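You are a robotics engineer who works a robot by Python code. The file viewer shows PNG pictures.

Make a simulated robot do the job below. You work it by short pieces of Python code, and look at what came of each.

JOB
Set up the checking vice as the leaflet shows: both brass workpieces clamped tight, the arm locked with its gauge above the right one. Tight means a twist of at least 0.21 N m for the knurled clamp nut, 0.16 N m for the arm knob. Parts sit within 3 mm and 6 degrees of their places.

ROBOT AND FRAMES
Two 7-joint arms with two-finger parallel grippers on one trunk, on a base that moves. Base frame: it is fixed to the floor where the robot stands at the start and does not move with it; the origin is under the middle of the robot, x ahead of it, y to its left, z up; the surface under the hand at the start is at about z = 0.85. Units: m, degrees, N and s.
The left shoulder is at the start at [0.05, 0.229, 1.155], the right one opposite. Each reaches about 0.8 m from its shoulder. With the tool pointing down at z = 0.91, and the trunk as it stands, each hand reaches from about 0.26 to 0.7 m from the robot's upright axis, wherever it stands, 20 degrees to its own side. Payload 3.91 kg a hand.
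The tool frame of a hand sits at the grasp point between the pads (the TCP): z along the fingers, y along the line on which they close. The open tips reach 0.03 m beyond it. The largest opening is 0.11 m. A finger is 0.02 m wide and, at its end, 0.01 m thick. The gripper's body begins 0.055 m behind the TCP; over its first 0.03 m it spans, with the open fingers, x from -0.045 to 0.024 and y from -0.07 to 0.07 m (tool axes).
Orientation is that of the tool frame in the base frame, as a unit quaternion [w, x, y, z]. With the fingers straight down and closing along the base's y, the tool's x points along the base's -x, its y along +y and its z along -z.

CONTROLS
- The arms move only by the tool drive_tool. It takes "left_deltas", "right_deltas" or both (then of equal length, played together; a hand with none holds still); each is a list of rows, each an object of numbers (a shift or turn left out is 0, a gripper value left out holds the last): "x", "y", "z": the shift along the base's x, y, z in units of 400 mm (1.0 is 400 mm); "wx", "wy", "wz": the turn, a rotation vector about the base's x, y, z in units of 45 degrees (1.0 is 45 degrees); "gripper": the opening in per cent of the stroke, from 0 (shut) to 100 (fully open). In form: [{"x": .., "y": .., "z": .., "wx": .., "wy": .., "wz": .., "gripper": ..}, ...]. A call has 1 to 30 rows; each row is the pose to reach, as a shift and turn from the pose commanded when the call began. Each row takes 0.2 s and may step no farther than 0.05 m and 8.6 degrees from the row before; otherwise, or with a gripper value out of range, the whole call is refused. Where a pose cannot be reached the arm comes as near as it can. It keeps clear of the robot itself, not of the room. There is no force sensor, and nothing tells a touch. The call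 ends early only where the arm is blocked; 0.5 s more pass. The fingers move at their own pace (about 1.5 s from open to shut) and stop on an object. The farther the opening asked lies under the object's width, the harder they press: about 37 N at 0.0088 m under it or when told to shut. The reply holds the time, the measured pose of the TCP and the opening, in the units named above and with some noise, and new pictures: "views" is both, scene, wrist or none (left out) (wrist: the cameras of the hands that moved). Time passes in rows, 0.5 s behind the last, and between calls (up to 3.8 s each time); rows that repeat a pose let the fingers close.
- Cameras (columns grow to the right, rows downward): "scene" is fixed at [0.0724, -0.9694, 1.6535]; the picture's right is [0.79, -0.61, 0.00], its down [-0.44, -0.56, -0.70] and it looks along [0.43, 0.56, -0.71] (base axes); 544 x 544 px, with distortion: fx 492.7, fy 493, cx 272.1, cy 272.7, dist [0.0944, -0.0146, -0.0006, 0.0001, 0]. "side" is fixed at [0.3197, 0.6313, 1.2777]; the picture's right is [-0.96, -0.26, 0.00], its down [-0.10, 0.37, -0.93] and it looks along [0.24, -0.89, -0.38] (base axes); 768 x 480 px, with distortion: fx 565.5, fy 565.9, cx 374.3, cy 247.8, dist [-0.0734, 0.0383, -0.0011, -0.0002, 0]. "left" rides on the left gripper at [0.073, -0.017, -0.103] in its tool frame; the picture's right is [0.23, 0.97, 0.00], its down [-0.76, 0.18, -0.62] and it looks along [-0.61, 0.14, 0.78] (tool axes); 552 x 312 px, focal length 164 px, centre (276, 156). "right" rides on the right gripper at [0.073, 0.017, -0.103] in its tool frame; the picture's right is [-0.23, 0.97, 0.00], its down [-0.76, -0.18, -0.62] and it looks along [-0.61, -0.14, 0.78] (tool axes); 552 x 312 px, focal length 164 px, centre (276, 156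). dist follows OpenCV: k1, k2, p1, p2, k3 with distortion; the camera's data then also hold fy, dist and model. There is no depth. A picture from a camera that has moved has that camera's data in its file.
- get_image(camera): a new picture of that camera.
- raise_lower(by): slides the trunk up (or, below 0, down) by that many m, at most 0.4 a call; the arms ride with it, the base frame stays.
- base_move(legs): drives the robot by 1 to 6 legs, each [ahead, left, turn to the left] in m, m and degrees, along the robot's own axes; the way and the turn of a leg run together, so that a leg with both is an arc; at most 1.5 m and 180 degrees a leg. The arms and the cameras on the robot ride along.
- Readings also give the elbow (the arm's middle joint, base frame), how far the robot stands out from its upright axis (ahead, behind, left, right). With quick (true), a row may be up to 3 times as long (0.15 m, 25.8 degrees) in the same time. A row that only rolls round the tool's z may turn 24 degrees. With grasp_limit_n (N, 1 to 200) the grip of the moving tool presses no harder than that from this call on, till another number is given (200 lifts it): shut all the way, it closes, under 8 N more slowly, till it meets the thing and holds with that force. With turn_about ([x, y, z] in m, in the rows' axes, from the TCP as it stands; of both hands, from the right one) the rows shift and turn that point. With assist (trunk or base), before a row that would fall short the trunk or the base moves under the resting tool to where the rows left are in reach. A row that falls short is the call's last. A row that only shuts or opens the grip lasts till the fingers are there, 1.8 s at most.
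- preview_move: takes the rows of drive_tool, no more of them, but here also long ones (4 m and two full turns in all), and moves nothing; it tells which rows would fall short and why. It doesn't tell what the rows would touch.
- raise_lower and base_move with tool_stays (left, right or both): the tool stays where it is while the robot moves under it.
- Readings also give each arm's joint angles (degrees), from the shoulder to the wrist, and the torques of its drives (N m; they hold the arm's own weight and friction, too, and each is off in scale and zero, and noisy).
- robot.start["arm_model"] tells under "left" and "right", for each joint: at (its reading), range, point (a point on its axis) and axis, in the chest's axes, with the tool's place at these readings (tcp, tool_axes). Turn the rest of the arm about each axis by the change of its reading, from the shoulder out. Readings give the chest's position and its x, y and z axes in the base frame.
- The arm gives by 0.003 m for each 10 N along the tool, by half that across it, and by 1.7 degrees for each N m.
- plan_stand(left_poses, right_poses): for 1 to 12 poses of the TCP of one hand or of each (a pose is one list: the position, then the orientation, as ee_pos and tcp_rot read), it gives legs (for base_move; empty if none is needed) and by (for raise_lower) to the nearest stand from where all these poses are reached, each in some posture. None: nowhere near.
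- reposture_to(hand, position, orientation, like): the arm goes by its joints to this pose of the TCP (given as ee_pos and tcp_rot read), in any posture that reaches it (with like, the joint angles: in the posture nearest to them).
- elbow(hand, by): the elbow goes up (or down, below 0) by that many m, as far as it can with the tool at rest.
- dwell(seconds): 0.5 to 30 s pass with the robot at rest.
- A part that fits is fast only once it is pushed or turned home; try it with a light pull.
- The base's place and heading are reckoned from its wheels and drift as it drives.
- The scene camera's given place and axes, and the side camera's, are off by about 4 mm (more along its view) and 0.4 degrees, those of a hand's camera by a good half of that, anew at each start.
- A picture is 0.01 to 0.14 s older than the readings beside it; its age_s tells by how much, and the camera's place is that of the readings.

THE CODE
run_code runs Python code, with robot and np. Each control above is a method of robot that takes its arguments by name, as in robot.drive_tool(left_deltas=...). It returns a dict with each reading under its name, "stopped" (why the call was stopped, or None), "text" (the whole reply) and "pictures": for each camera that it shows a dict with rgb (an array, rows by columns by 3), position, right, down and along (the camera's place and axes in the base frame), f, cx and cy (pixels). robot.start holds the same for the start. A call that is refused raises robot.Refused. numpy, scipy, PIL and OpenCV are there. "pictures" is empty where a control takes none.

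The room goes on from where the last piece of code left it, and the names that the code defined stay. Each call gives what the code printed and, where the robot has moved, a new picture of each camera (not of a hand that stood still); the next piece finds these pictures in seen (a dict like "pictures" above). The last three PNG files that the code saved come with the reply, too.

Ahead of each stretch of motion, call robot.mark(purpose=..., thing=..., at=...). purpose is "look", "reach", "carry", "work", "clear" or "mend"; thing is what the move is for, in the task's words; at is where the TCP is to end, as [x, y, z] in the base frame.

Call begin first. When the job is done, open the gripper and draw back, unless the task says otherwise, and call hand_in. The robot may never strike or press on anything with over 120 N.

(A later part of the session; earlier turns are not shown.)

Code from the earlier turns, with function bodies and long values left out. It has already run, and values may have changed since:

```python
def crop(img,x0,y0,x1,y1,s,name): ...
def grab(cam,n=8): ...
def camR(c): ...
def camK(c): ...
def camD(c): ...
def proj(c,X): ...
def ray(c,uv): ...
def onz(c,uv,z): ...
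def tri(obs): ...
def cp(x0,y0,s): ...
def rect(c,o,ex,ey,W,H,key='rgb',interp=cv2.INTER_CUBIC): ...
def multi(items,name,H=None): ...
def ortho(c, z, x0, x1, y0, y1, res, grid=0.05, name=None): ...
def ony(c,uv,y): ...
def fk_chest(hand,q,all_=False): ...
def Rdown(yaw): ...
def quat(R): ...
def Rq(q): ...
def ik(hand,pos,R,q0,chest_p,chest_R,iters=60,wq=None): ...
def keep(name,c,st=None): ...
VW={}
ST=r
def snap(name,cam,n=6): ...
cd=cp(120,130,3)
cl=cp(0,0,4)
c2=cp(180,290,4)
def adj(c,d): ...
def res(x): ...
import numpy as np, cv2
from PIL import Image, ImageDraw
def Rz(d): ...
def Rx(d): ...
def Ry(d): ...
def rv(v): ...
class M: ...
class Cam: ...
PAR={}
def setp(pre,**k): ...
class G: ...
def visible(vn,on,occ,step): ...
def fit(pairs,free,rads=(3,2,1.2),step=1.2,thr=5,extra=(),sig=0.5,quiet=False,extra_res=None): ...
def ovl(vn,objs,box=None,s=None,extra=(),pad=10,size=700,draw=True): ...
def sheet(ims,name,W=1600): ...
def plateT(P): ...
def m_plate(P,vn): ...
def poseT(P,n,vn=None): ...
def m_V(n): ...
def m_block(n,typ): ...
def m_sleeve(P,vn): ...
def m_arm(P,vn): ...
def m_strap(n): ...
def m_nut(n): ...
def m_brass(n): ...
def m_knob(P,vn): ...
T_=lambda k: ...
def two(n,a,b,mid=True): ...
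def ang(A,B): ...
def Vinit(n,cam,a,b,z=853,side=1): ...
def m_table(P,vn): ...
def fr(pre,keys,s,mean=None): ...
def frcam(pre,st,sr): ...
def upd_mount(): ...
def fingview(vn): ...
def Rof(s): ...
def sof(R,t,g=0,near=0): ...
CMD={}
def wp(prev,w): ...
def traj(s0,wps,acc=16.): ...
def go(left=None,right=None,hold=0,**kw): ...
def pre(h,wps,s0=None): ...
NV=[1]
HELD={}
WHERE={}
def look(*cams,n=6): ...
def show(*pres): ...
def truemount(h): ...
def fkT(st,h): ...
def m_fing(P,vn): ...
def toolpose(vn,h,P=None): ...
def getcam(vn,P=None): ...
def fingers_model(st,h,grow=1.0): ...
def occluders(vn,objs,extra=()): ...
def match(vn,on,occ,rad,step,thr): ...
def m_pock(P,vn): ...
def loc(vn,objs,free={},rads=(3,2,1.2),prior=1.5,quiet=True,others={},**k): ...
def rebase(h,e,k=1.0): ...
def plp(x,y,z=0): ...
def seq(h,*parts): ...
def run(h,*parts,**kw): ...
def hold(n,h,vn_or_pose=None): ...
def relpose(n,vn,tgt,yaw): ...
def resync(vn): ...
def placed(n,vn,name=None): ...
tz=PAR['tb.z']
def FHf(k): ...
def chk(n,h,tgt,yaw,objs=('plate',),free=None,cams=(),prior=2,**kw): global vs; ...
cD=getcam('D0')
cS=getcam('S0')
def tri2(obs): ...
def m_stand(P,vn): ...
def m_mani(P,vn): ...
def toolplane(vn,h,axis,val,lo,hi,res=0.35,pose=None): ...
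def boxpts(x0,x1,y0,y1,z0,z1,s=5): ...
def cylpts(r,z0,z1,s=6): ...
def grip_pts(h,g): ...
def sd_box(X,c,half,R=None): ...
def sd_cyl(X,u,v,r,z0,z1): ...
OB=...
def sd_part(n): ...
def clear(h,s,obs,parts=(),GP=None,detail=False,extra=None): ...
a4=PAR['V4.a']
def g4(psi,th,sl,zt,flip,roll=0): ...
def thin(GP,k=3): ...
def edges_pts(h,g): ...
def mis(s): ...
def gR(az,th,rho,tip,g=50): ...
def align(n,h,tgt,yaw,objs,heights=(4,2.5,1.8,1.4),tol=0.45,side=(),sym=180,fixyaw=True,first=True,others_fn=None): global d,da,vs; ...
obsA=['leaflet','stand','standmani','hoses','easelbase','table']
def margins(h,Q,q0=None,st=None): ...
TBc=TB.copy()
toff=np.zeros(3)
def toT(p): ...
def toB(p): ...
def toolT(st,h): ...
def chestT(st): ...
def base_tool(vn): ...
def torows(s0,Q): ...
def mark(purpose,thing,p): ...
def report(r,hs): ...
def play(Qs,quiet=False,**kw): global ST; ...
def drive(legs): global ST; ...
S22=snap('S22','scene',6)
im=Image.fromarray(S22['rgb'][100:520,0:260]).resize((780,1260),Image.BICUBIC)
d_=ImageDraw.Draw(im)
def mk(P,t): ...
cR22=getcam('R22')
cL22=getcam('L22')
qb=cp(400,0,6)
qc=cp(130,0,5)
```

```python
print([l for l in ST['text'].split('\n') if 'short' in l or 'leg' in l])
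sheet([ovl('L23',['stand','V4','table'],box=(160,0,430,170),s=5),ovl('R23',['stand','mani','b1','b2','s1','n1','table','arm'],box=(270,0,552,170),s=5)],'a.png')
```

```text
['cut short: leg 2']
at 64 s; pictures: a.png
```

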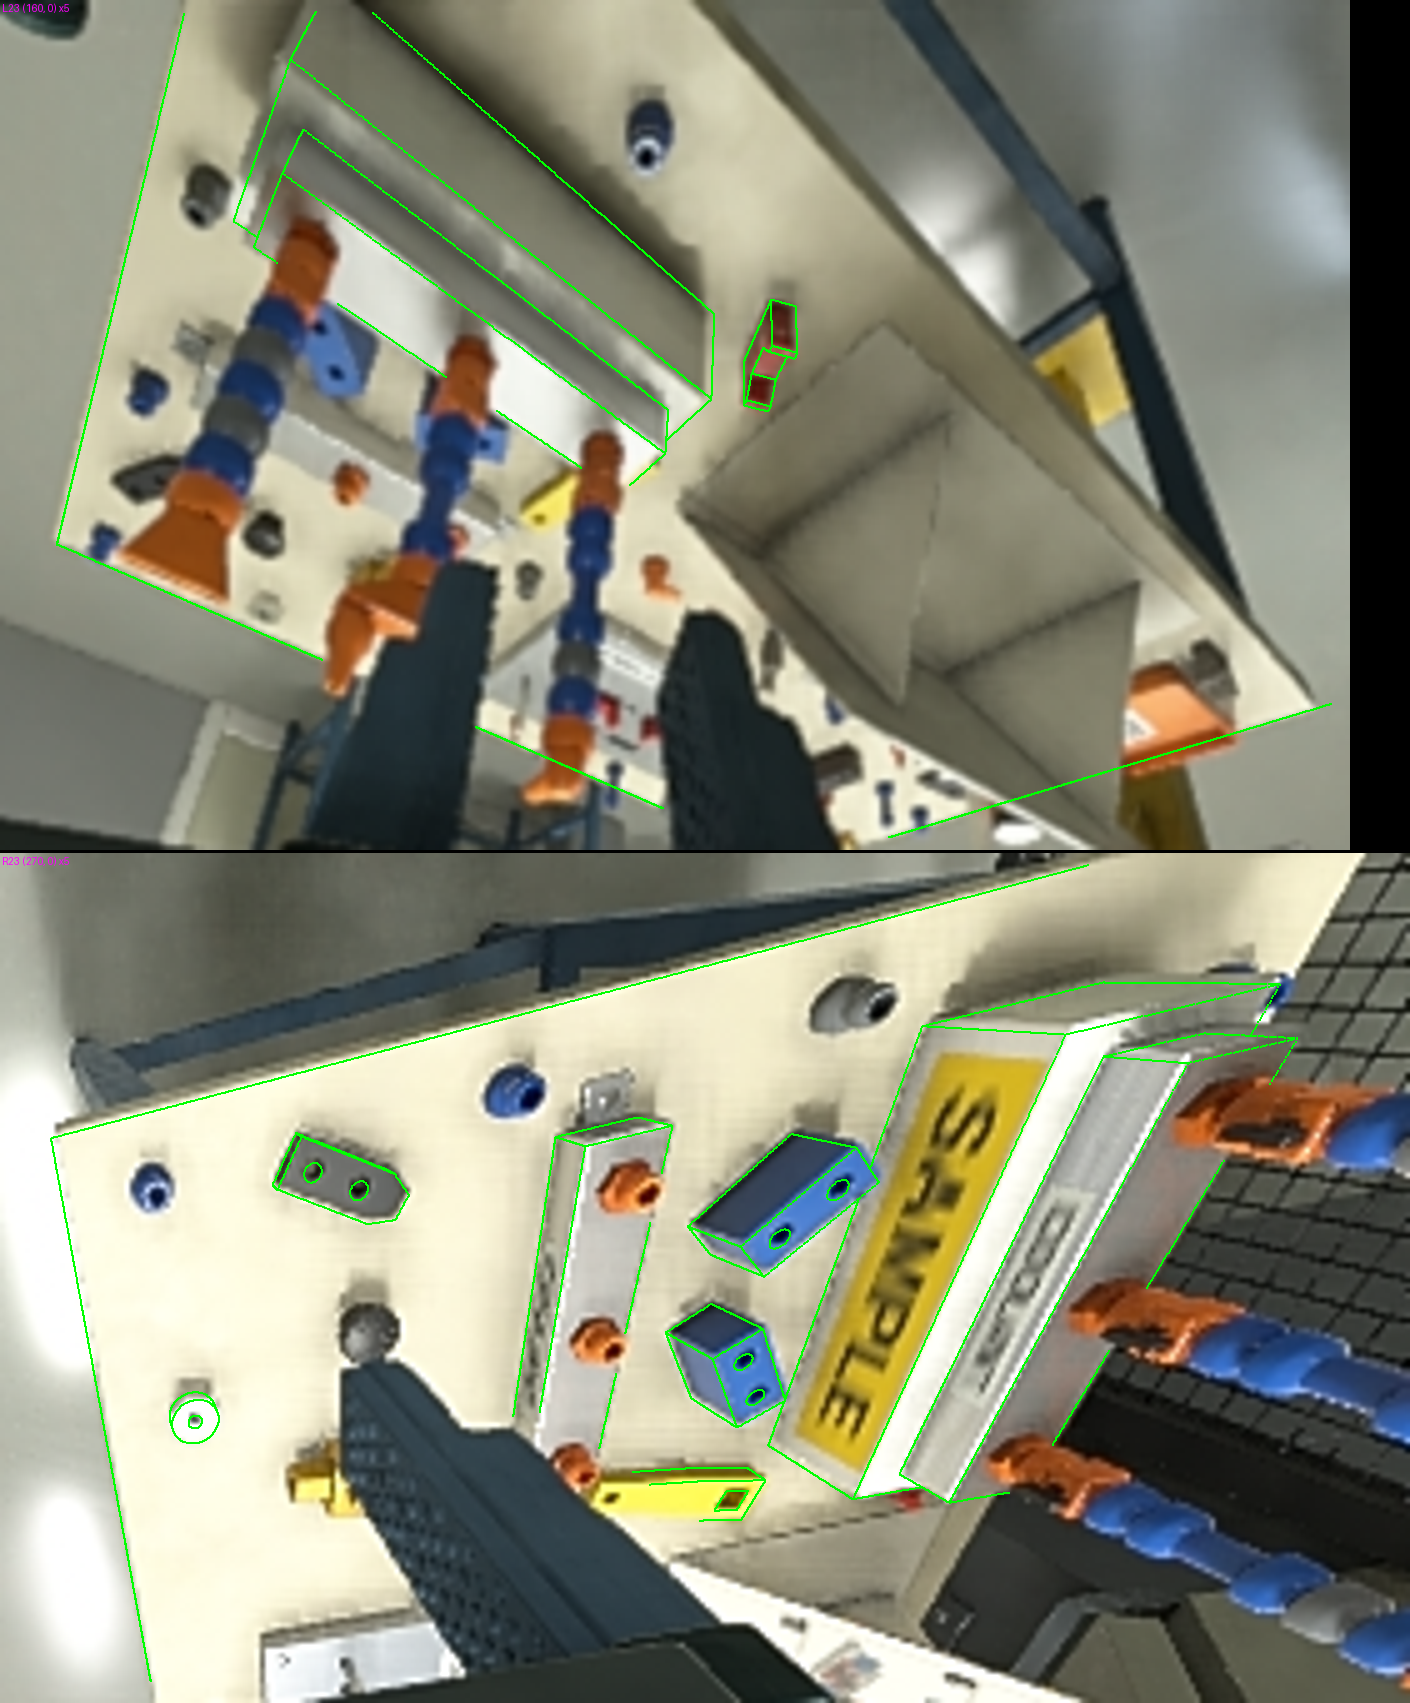

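```python
e=loc('L23',['stand','V4'],{},prior=3,quiet=False); e2=loc('R23',['stand','mani','b1','b2','s1','arm'],{},prior=3)
resync('L23'); CMD['left'][3:6]+=e[3:6]*[1,0,0]
print('blue bit',getcam('L23').onz(cp(160,0,5)(650,120),tz))
OB['bluebit']=lambda X:sd_cyl(X,*getcam('L23').onz(cp(160,0,5)(650,120),tz)[:2],14,tz,tz+38)
sg=g4(a4-180,25,0,17.5+10*np.sin(np.radians(25)),0); sg[6]=28; zt=Rof(sg)[:,2]
pg=sg[:3]-65*zt
W_=[dict(p=sg[:3]-170*zt+[10,15,0],a=sg[3],g=28,r=60),dict(p=pg,s=30)]
Q=traj(CMD['left'],W_+[dict(p=sg[:3])]); mm=margins('left',Q)
def armclear(h,s,el,obs):
    w=s[:3]-190*Rof(s)[:,2]; X=np.linspace(w,el,12); return min((OB[o](X).min()-np.float64(48),o) for o in obs)
for s,m in zip(Q,mm): print(np.round(s[:3]),clear('left',s,obsA+['bluebit'],detail=1),np.round(armclear('left',s,m[3],obsA)[0]),np.round(m[0]),round(m[2]),np.round(m[3]))
pre('left',W_+[dict(p=sg[:3])]);
```

```text
L23/stand n1040 e0.47 L23/V4 n179 e1.20
L23: tx=1.02(0.74) ty=-5.06(0.70) tz=-0.32(0.65) rx=0.01(0.09) ry=-0.14(0.09) rz=-0.08(0.07) 
L23 tool - cmd [ 2.6  -4.54 -0.48 -0.3   0.62  0.27]
R23 tool - cmd [ 1.94 -1.82  2.07 -0.03  0.14 -0.06]
blue bit [968.3701 127.9511 849.9579]
[1060.  186. 1271.] [(('fing', 'hoses'), 154.5)] 303.0 [ 105.   66.  -70.   95.  114. -101.  -27.] 14 [1251.  439. 1276.]
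[1055.  173. 1250.] [(('fing', 'hoses'), 143.1)] 289.0 [106.  66. -75.  95. 114. -97. -29.] 18 [1251.  439. 1276.]
[1048.  152. 1217.] [(('fing', 'hoses'), 130.3)] 262.0 [104.  65. -79.  94. 112. -91. -31.] 24 [1248.  431. 1271.]
[1041.  129. 1180.] [(('fing', 'hoses'), 122.4)] 233.0 [100.  63. -82.  93. 110. -86. -33.] 29 [1243.  419. 1263.]
[1033.  106. 1143.] [(('fing', 'hoses'), 114.8)] 204.0 [ 96.  60. -83.  90. 107. -81. -35.] 34 [1234.  404. 1252.]
[1026.   84. 1106.] [(('body', 'hoses'), 102.3)] 177.0 [ 92.  57. -84.  85. 105. -77. -38.] 38 [1223.  388. 1239.]
[1016.   62. 1068.] [(('body', 'hoses'), 90.4)] 152.0 [ 87.  52. -84.  80. 103. -74. -40.] 41 [1209.  370. 1224.]
[1002.   44. 1031.] [(('body', 'leaflet'), 82.7)] 131.0 [ 83.  48. -84.  75. 101. -70. -41.] 45 [1193.  354. 1206.]
[ 987.   33. 1001.] [(('fing', 'standmani'), 64.2)] 116.0 [ 79.  44. -83.  72.  99. -68. -42.] 47 [1178.  342. 1191.]
[974.  24. 976.] [(('fing', 'stand'), 38.0)] 104.0 [ 77.  41. -82.  68.  98. -66. -43.] 49 [1163.  333. 1177.]
[966.  18. 960.] [(('fing', 'stand'), 22.4)] 94.0 [ 75.  38. -81.  65.  97. -65. -44.] 50 [1153.  328. 1167.]
[962.  16. 951.] [(('fing', 'stand'), 17.4)] 88.0 [ 73.  37. -80.  64.  95. -65. -44.] 50 [1147.  326. 1160.]
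[953.  12. 930.] [(('fing', 'stand'), 12.2)] 79.0 [ 71.  35. -79.  61.  94. -64. -45.] 51 [1135.  322. 1148.]
[943.   8. 908.] [(('fing', 'stand'), 7.2)] 74.0 [ 69.  31. -79.  57.  93. -62. -47.] 53 [1121.  317. 1136.]
[939.   6. 899.] [(('fing', 'stand'), 6.9)] 73.0 [ 68.  30. -78.  55.  92. -62. -48.] 53 [1115.  316. 1130.]
15 rows: every row is in reach
at 64 s; pictures: scene, side
```

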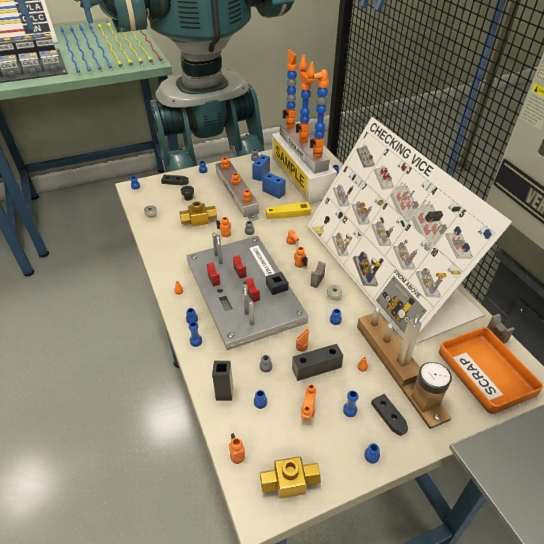

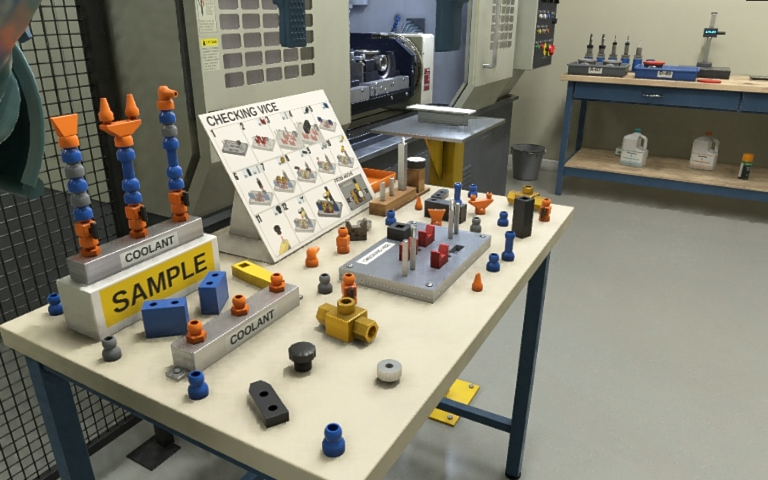

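```python
mark('reach','red V-block 4',sg)
run('left',W_)
vs=look('left','side')
PAR[vs[0]+'.tx']=1.; PAR[vs[0]+'.ty']=-2.
e=loc(vs[0],['V4'],{},prior=3,quiet=False,rads=(4,3,2,1.2),extra=['stand'])
sheet([ovl(vs[0],['V4','stand'],box=(150,0,420,190),s=5)],'a.png')
```

```text
left cmd [ 964.3   17.4  957.8 -155.4  -25.     0.    28. ] err [-1.2  3.5  0.5  0.1  0.4  0.1] grip 28.4 q [71.8, 38.3, -76.7, 66.7, 92.6, -67.0, -42.3] tq [16.17, 1.53, 5.39, 0.58, 0.6, 0.31, 0.01] elbow [1153.  329. 1155.]
t 66.7 chest [ 745.  623. 1232.] stopped None {"left joints allow a turn about the tool's z of": [130.0, -210.0]}
L24 cam-based tool - cmd [-0.74  3.72  0.49 -0.04  0.29  0.39]
L24/V4 n241 e0.27
L24: tx=1.14(0.56) ty=-1.00(0.38) tz=0.92(0.62) rx=0.03(0.10) ry=-0.02(0.10) rz=-0.06(0.09) 
L24 tool - cmd [ 0.41  2.72  1.41 -0.09  0.33  0.37]
at 67 s; pictures: scene, left, side, a.png
```

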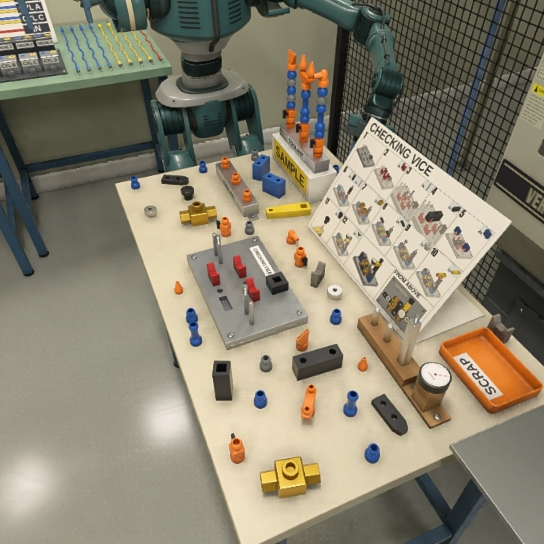

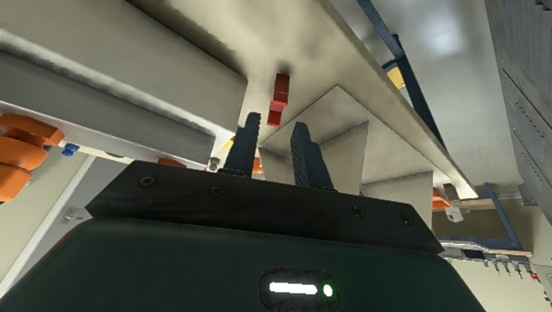

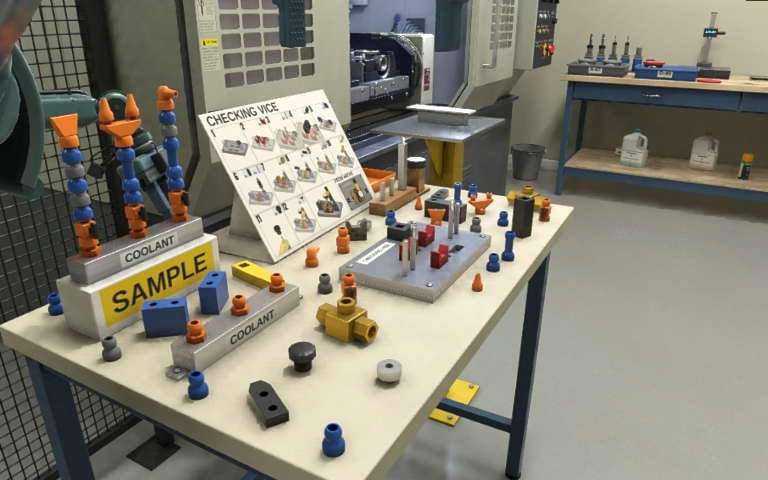

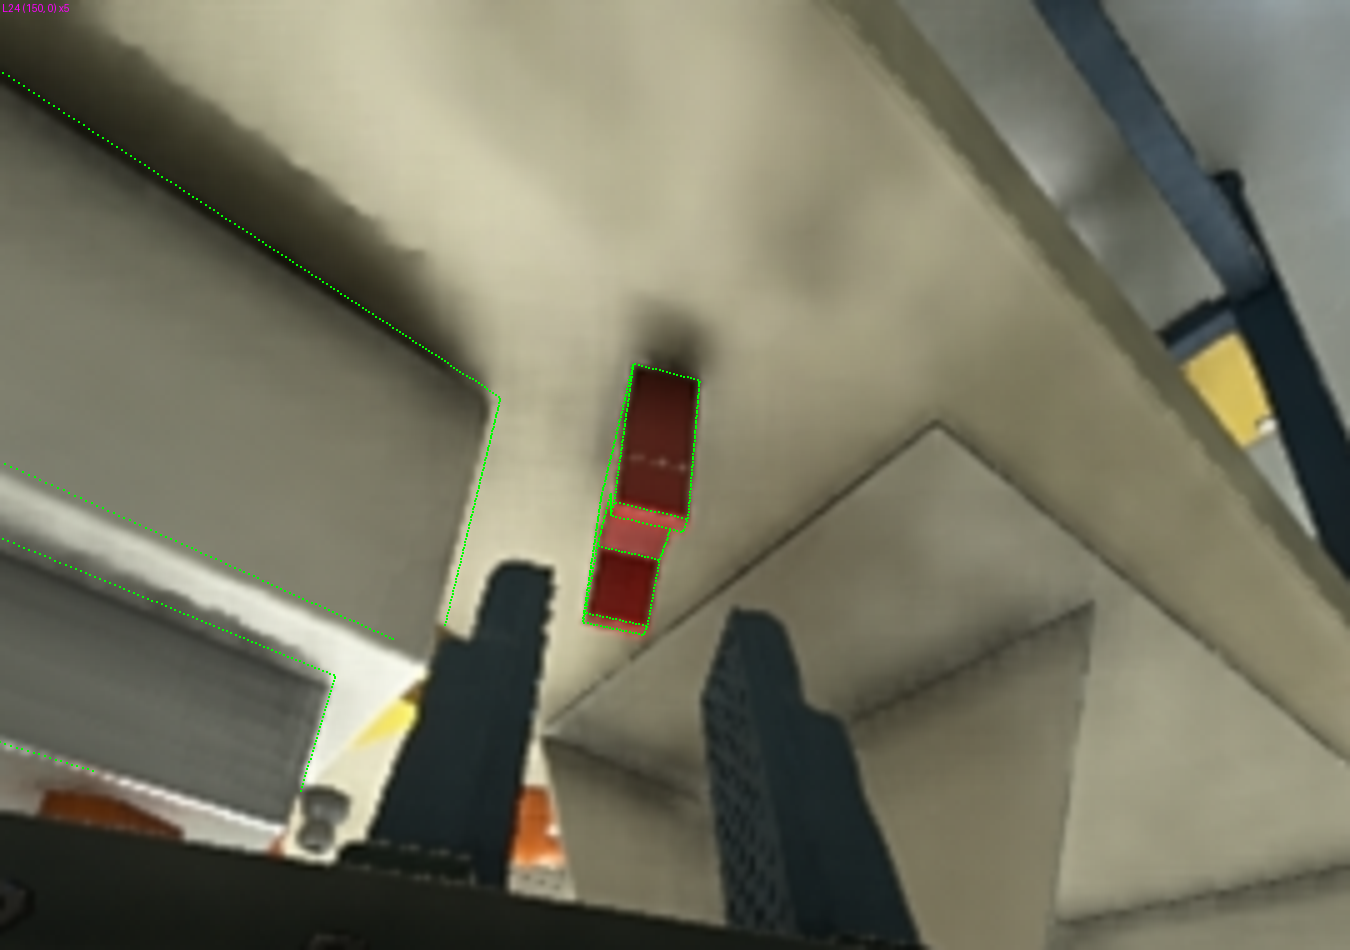

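```python
def hold(n,h,s=None):
    s=CMD[h] if s is None else s; R=Rof(s); p=G(PAR,WHERE.get(n,n)); t=np.array([p.u,p.v,PAR['tb.z']+p.z]); d=R.T@(t-s[:3])
    k='h%s_%d'%(n,NV[0]); setp(k,x=d[0],y=d[1],z=d[2],a=p.a-s[3],ty=-s[4],tx=0); HELD[n]=(h,k); return k
resync(vs[0])
run('left',[dict(p=sg[:3]-45*zt,s=15,vc=15),dict(p=sg[:3],s=15)],dict(g=0))
k=hold('V4','left'); show(k)
mark('carry','red V-block 4',[1059,195,1280])
if 0.013<ST['left_grip_width']<0.018:
    run('left',[dict(dz=6,s=10,r=4),dict(p=sg[:3]-170*zt+[10,15,0],r=60,s=35),dict(u=1059,v=195,z=1285)])
    vs=look('left'); fit({vs[0]:['V4']},FHf(k))
    sheet([ovl(vs[0],['V4'],s=8)],'a.png')
```

```text
left cmd [ 939.3    6.   898.9 -155.4  -25.     0.     0. ] err [-3.6  0.6 -2.4  0.1  0.2  0.1] grip 15.3 q [67.0, 29.9, -76.7, 55.6, 90.7, -61.9, -46.7] tq [16.57, 1.04, 4.77, 0.62, 0.57, 0.35, 0.03] elbow [1113.  314. 1128.]
t 69.0 chest [ 745.  623. 1232.] stopped None {"left joints allow a turn about the tool's z of": [120.0, -220.0]}
hV4_24: x=9.18 y=-0.00 z=49.69 a=180.00 ty=25.00 tx=0.00
left cmd [1059.   195.  1285.  -155.4  -25.     0.     0. ] err [-2.8  3.4  0.5  0.2  0.5 -0. ] grip 15.2 q [99.7, 65.1, -59.6, 96.6, 112.7, -106.2, -23.4] tq [9.92, -0.84, 4.96, -1.7, 0.55, 0.54, 0.0] elbow [1248.  431. 1268.]
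t 72.2 chest [ 746.  622. 1235.] stopped None {"left joints allow a turn about the tool's z of": [150.0, -200.0]}
L25 cam-based tool - cmd [-2.69  3.33  0.1   0.05  0.48  0.08]
L25/V4 n164 e0.37
hV4_24: x=9.70(0.22) y=-0.01(0.12) z=47.40(0.36) a=179.55(0.27) ty=24.12(0.23) tx=-0.18(0.21)
at 72 s; pictures: scene, left, side, a.png
```

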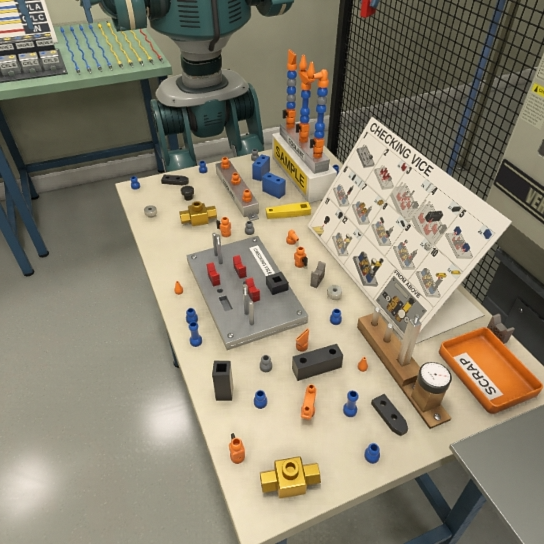

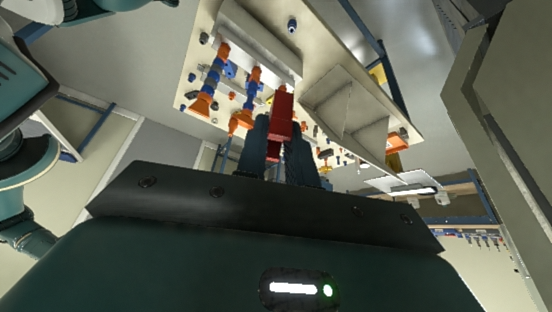

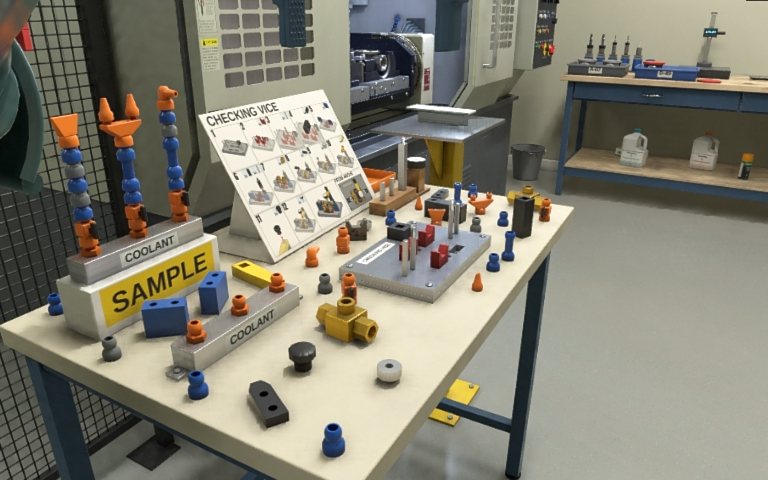

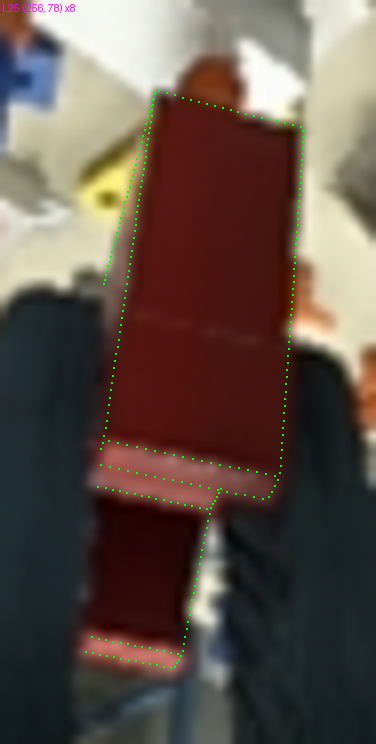

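```python
mark('carry','red V-block 4',[600,118,1285])
r=drive([[-0.045,-0.322,0],[0,-0.589,89.7],[0.122,-0.484,0]])
vs=look('left','right')
```

```text
chest -89.6987752164324 [ 745.8  622.3 1235.3] -> 1.5324989114380256 [ 173.9 -204.  1235.7]
left cmd [ 594.4  118.4 1285.   -64.2  -25.     0.     0. ] err [-2.6 -1.  -0.2  0.3  0.5 -0. ] grip 15.2 q [99.6, 64.9, -59.6, 96.5, 112.6, -106.2, -23.5] tq [10.37, -1.06, 4.8, -1.93, 0.56, 0.49, -0.01] elbow [ 353.  302. 1267.]
right cmd [ 466.9 -587.2 1286.7    1.5    0.     0.   110. ] err [-1.9  0.7  2.   0.1  0.1 -0. ] grip 109.9 q [18.0, 115.2, 14.6, 112.5, 127.1, -108.8, 28.0] tq [3.84, 8.98, 4.93, -3.17, 0.04, -0.03, -0.03] elbow [ 213. -708. 1372.]
t 85.2 chest [ 174. -204. 1236.] stopped None {'cut short': 'leg 2'}
L26 cam-based tool - cmd [-2.33 -1.31 -0.7   0.2   0.58  0.09]
R26 cam-based tool - cmd [-2.2   1.61  2.08 -0.06  0.16  0.14]
at 85 s; pictures: scene, right, left, side
```

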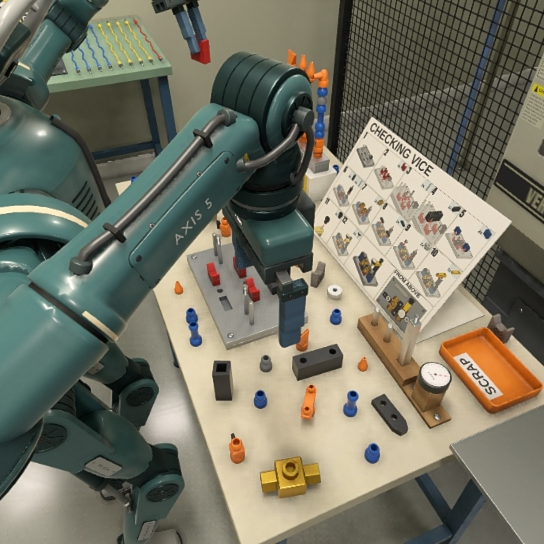

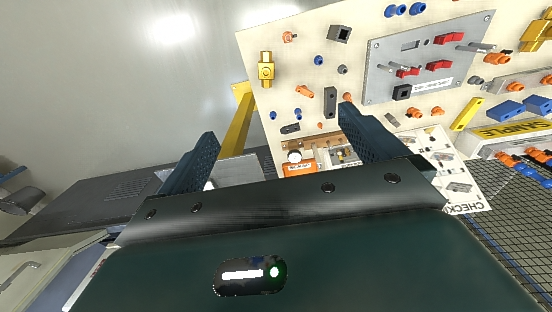

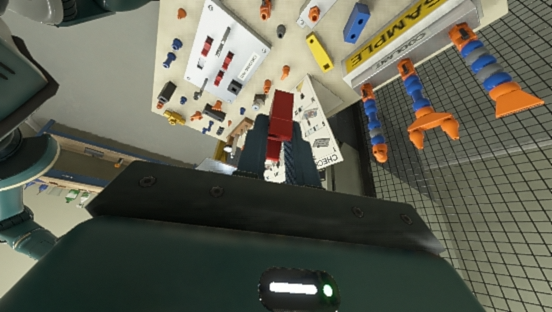

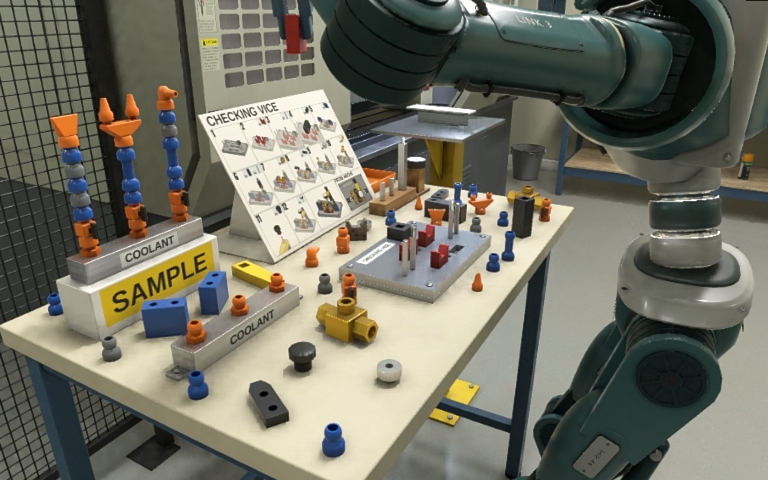

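```python
def loose(vn,objs,rads=(5,3,2,1.2)):
    fit({vn:objs},{**fr(vn,'tx ty',10,0.),vn+'.tz':(1.,0.),vn+'.rz':(1.5,0.),**fr(vn,'rx ry',.1,0.)},rads=rads,step=2)
loose('L26',['plate','stand','arm','b2','V4']); loose('R26',['plate','b1','b2','arm','fen','slv','s2','w2'])
sheet([ovl('L26',['plate','stand','arm','b2','V1','V2','V3'],box=(150,0,500,150),s=4),ovl('R26',['plate','b1','b2','arm','fen','slv','s2','w2'],box=(230,0,552,190),s=4.5)],'a.png')
```

```text
L26/plate n981 e0.25 L26/stand n584 e0.22 L26/arm n230 e0.29 L26/b2 n201 e0.29 L26/V4 n96 e0.30
L26: tx=-3.10(0.57) ty=-9.35(0.46) tz=1.00(0.25) rz=-1.15(0.04) rx=0.12(0.06) ry=-0.04(0.07) 
R26/plate n1047 e0.19 R26/b1 n150 e0.13 R26/b2 n201 e0.14 R26/arm n248 e0.11 R26/fen n225 e0.13 R26/slv n180 e0.30 R26/s2 n150 e0.20 R26/w2 n321 e0.37
R26: tx=-15.76(0.36) ty=-3.83(0.24) tz=-0.77(0.34) rz=-1.14(0.01) rx=-0.12(0.03) ry=-0.07(0.05)
at 85 s; pictures: a.png
```

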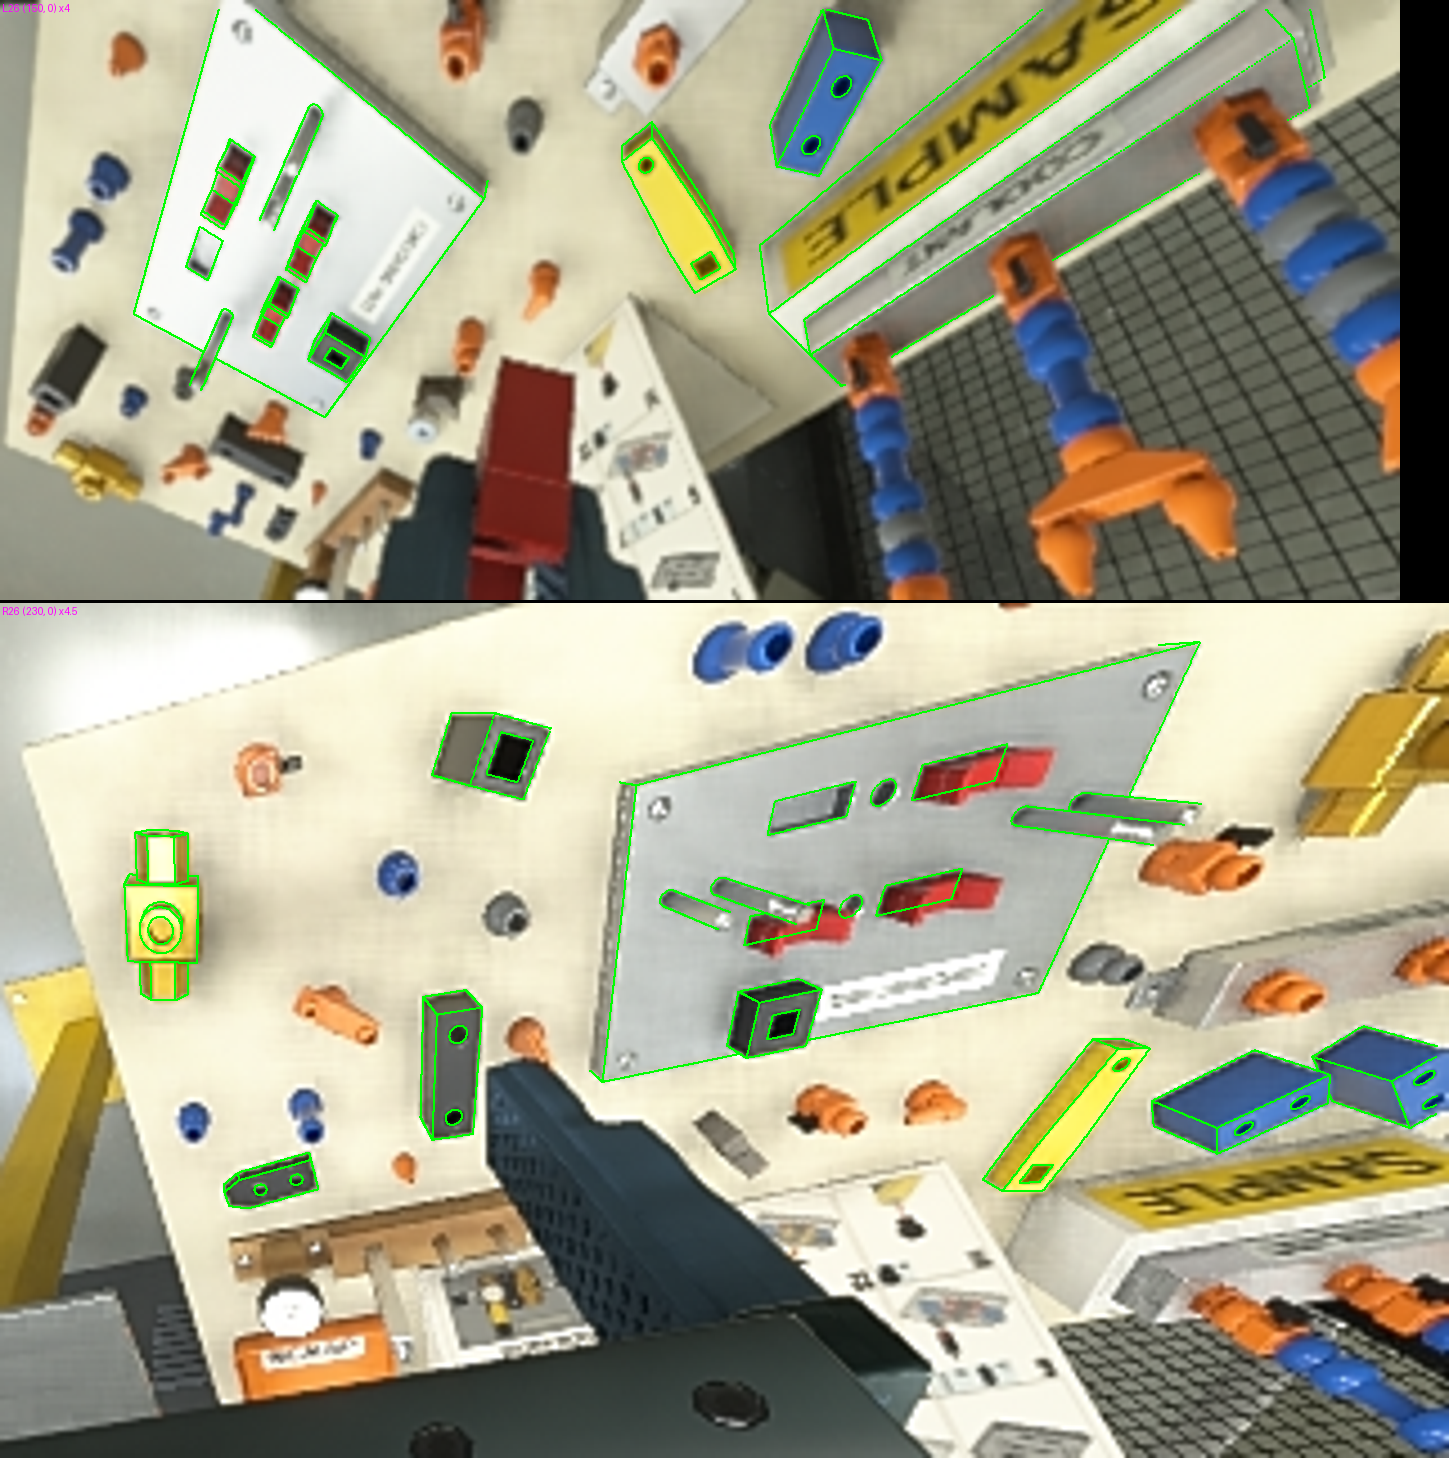

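```python
c_=0.5*(base_tool('L26')[1]+base_tool('R26')[1]); c_[2]=0; s_=np.array([0.5*(PAR['L26.tx']+PAR['R26.tx']),0.5*(PAR['L26.ty']+PAR['R26.ty']),0]); Rd=Rz(-1.145)
TBc=Rd@TBc; toff=Rd@(toff-c_)+c_+s_; ST['_T']=(TBc.copy(),toff.copy())
for h,vn in (('left','L26'),('right','R26')):
    R,t=toolpose(vn,h); m=sof(R,t,CMD[h][6],CMD[h][3]); CMD[h][:3]=t; CMD[h][3]=m[3]; print(h,np.round(m,2),CMD[h])
print(chestT(ST))
r26=cp(230,-603/4.5,4.5)
p1=tri2([('S0',c2(789,77)),('D0',cd(788,157)),('L0',cl(125,398))])
p2=tri2([('S0',c2(840,143)),('D0',cd(815,144)),('L0',cl(22,361))])
pc=tri2([('S0',c2(948,106)),('D0',cd(851,22))])
pg_=tri2([('S0',c2(1021,338)),('D0',cd(889,88)),('R26',r26(291,1312))])
print('rack top',cS.onz(c2(716,112),880),cD.onz(cd(750,212),880))
tri2([('S0',c2(716,112)),('D0',cd(797,222)),('L0',cl(259,418))])
multi([(VW['S0']['rgb'],350,300,460,435,7),(VW['D0']['rgb'],360,130,440,220,9)],'a.png')
crop(VW['L1']['rgb'],110,65,215,140,10,'b.png')
```

```text
left [ 588.94  107.72 1285.3   -65.18  -24.33    0.18    0.  ] [ 588.9443  107.7171 1285.3018  -65.1763  -25.        0.        0.    ]
right [ 448.94 -589.45 1288.01    0.33    0.09    0.03  110.  ] [ 448.9449 -589.4502 1288.0057    0.3346    0.        0.      110.    ]
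(np.float64(0.3874989114380248), array([ 165.1318, -203.4758, 1235.7   ]))
[ 754.6 -414.   922.4] [[-0.2, 0.1], [-0.0, 0.1], [-0.2, 0.2]]
[ 754.3 -459.1  922.3] [[-0.1, 0.3], [0.3, -0.1], [0.6, 0.5]]
[ 754.  -514.9 1009. ] [[-0.3, 0.4], [-0.2, -0.2]]
[ 753.7 -588.8  939.6] [[-0.4, 0.4], [-0.0, 0.0], [0.1, 0.3]]
rack top [ 734.2733 -389.939   880.    ] [ 778.0476 -396.1163  880.    ]
[ 743.5 -383.5  882.8] [[2.5, -4.5], [-5.2, -0.8], [-2.8, -8.5]]
at 85 s; pictures: a.png, b.png
```

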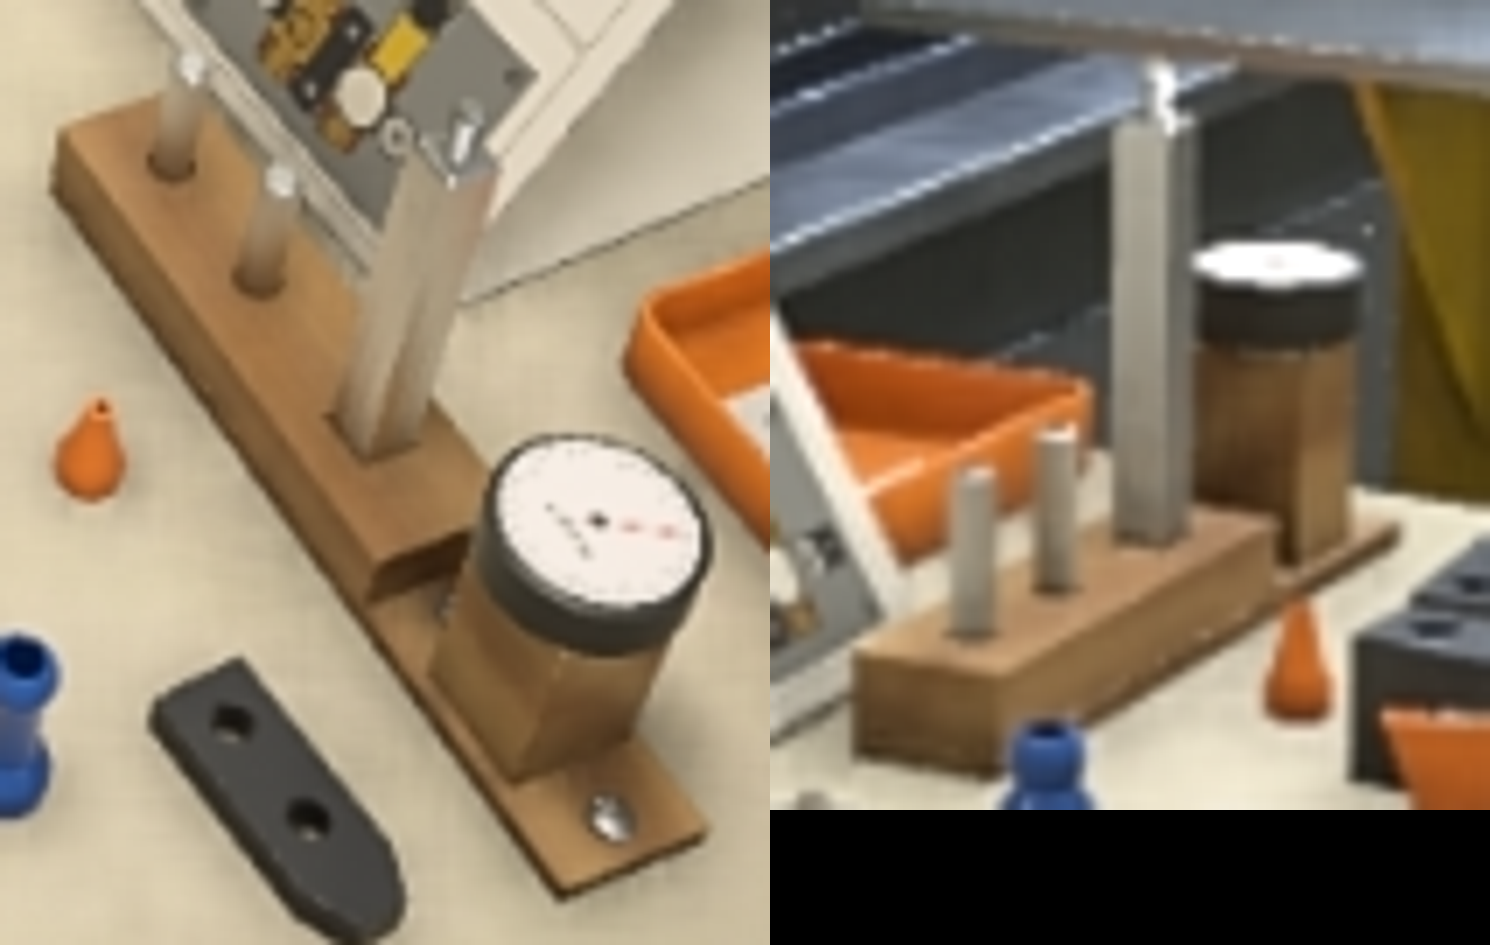

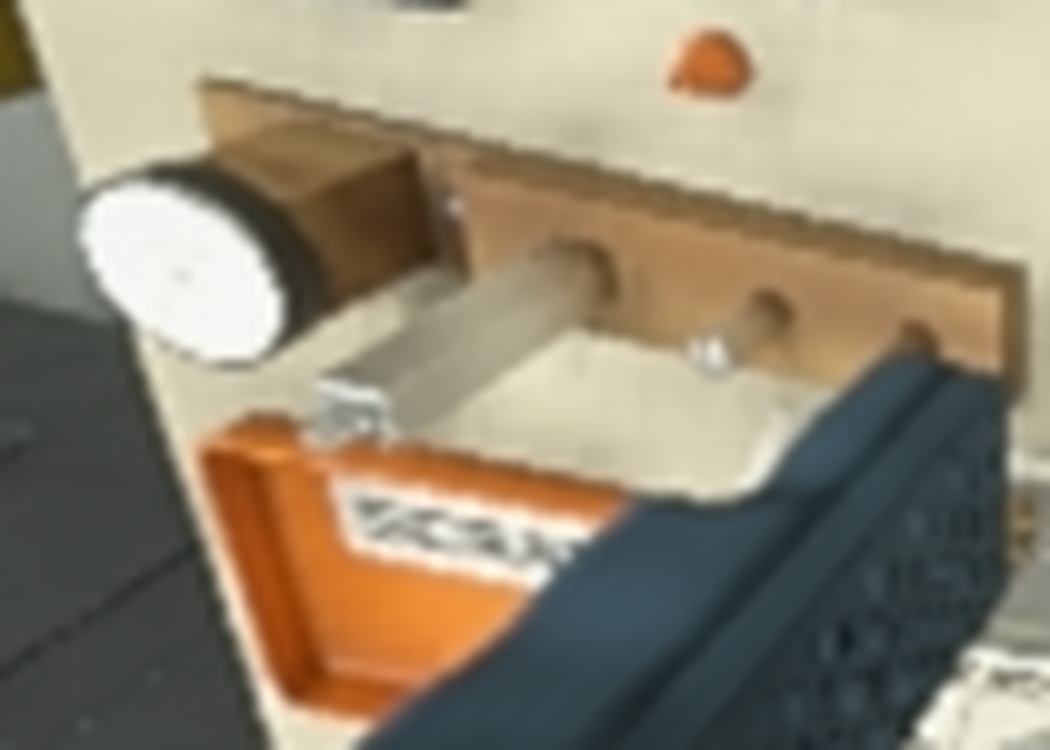

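```python
def tool_for(n,tgt,yaw,g=0):
    """tool state that puts held part n upright at tgt with this yaw"""
    h,k=HELD[n]; p=G(PAR,k); Ro=Ry(p.ty)@Rx(p.tx)@np.diag([-1.,1,-1])@Rz(p.a); R=Rz(yaw)@Ro.T
    return sof(R,np.asarray(tgt)-R@np.array([p.x,p.y,p.z]),g,CMD[h][3])
tg=plp(-PAR['pl.px'],-PAR['pl.py'],0); sp=tool_for('V4',tg+[0,0,10],PAR['pl.a']+90); print(sp)
sf=tool_for('V4',tg+[0,0,-12.5],PAR['pl.a']+90,30); print(clear('left',sf,['studs','plate'],['V1','V2','V3'],detail=4))
W_=[dict(u=sp[0],v=sp[1],z=1030,a=sp[3],ty=sp[4]-0.5,r=50),dict(z=sp[2],s=30)]
Q=traj(CMD['left'],W_); mm=margins('left',Q); print(min(m[2] for m in mm),np.round(mm[-1][0]),min(clear('left',s,['studs','plate','leaflet','hoses']) for s in Q))
mark('carry','red V-block 4',sf)
run('left',W_)
ok=align('V4','left',tg,PAR['pl.a']+90,['plate','V1','V2','V3'],side=('side',)); show(k)
sheet([ovl(vs[0],['plate','V1','V2','V3','V4'],box=(190,0,420,180),s=5),ovl(vs[1],['V4'],s=12)],'a.png')
```

```text
[ 500.4136 -226.6166  929.9471  -89.6509  -24.1179   -0.1987    0.    ]
[(('fing', 'plate'), 3.2), (('fing', 'V1'), 23.2), (('cam', 'studs'), 28.0), (('fing', 'studs'), 28.9)]
12.980262771096179 [ 69.  27. -94. 115.  67. -61.  -0.] 25.78720529554448
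left cmd [ 500.4 -226.6  929.9  -89.7  -24.6    0.     0. ] err [ 0.7  1.2 -1.6  0.3  0.6 -0.3] grip 15.2 q [65.8, 26.7, -90.9, 114.9, 66.2, -64.6, -1.3] tq [12.04, -0.92, 5.58, 1.47, 0.31, 0.38, 0.07] elbow [ 471.  151. 1116.]
t 88.6 chest [ 165. -203. 1236.] stopped None {"left joints allow a turn about the tool's z of": [180.0, -210.0]}
L27 cam-based tool - cmd [ 1.19  1.39 -1.67  0.2   0.68 -0.13]
L27 tool - cmd [ 0.39  0.93 -1.95  0.22  0.64 -0.06]
V4 minus target [0.46 1.75 8.46] yaw 0.48 up axis (deg) [-0.04 -0.45]
L28 cam-based tool - cmd [ 0.61  1.85 -1.2   0.04  0.73  0.  ]
L28 tool - cmd [ 0.33  1.22 -0.57  0.19  0.64 -0.02]
V4 minus target [0.03 0.56 5.38] yaw 0.47 up axis (deg) [-0.07 -0.46]
L29 cam-based tool - cmd [ 1.06  0.76 -0.93  0.1   0.73 -0.03]
L29 tool - cmd [ 0.51  0.87 -1.2   0.21  0.62 -0.01]
V4 minus target [ 0.19 -0.36  1.88] yaw 0.49 up axis (deg) [-0.08 -0.44]
hV4_24: x=10.17 y=-0.09 z=46.72 a=179.76 ty=24.44 tx=-0.10
at 90 s; pictures: scene, left, side, a.png
```

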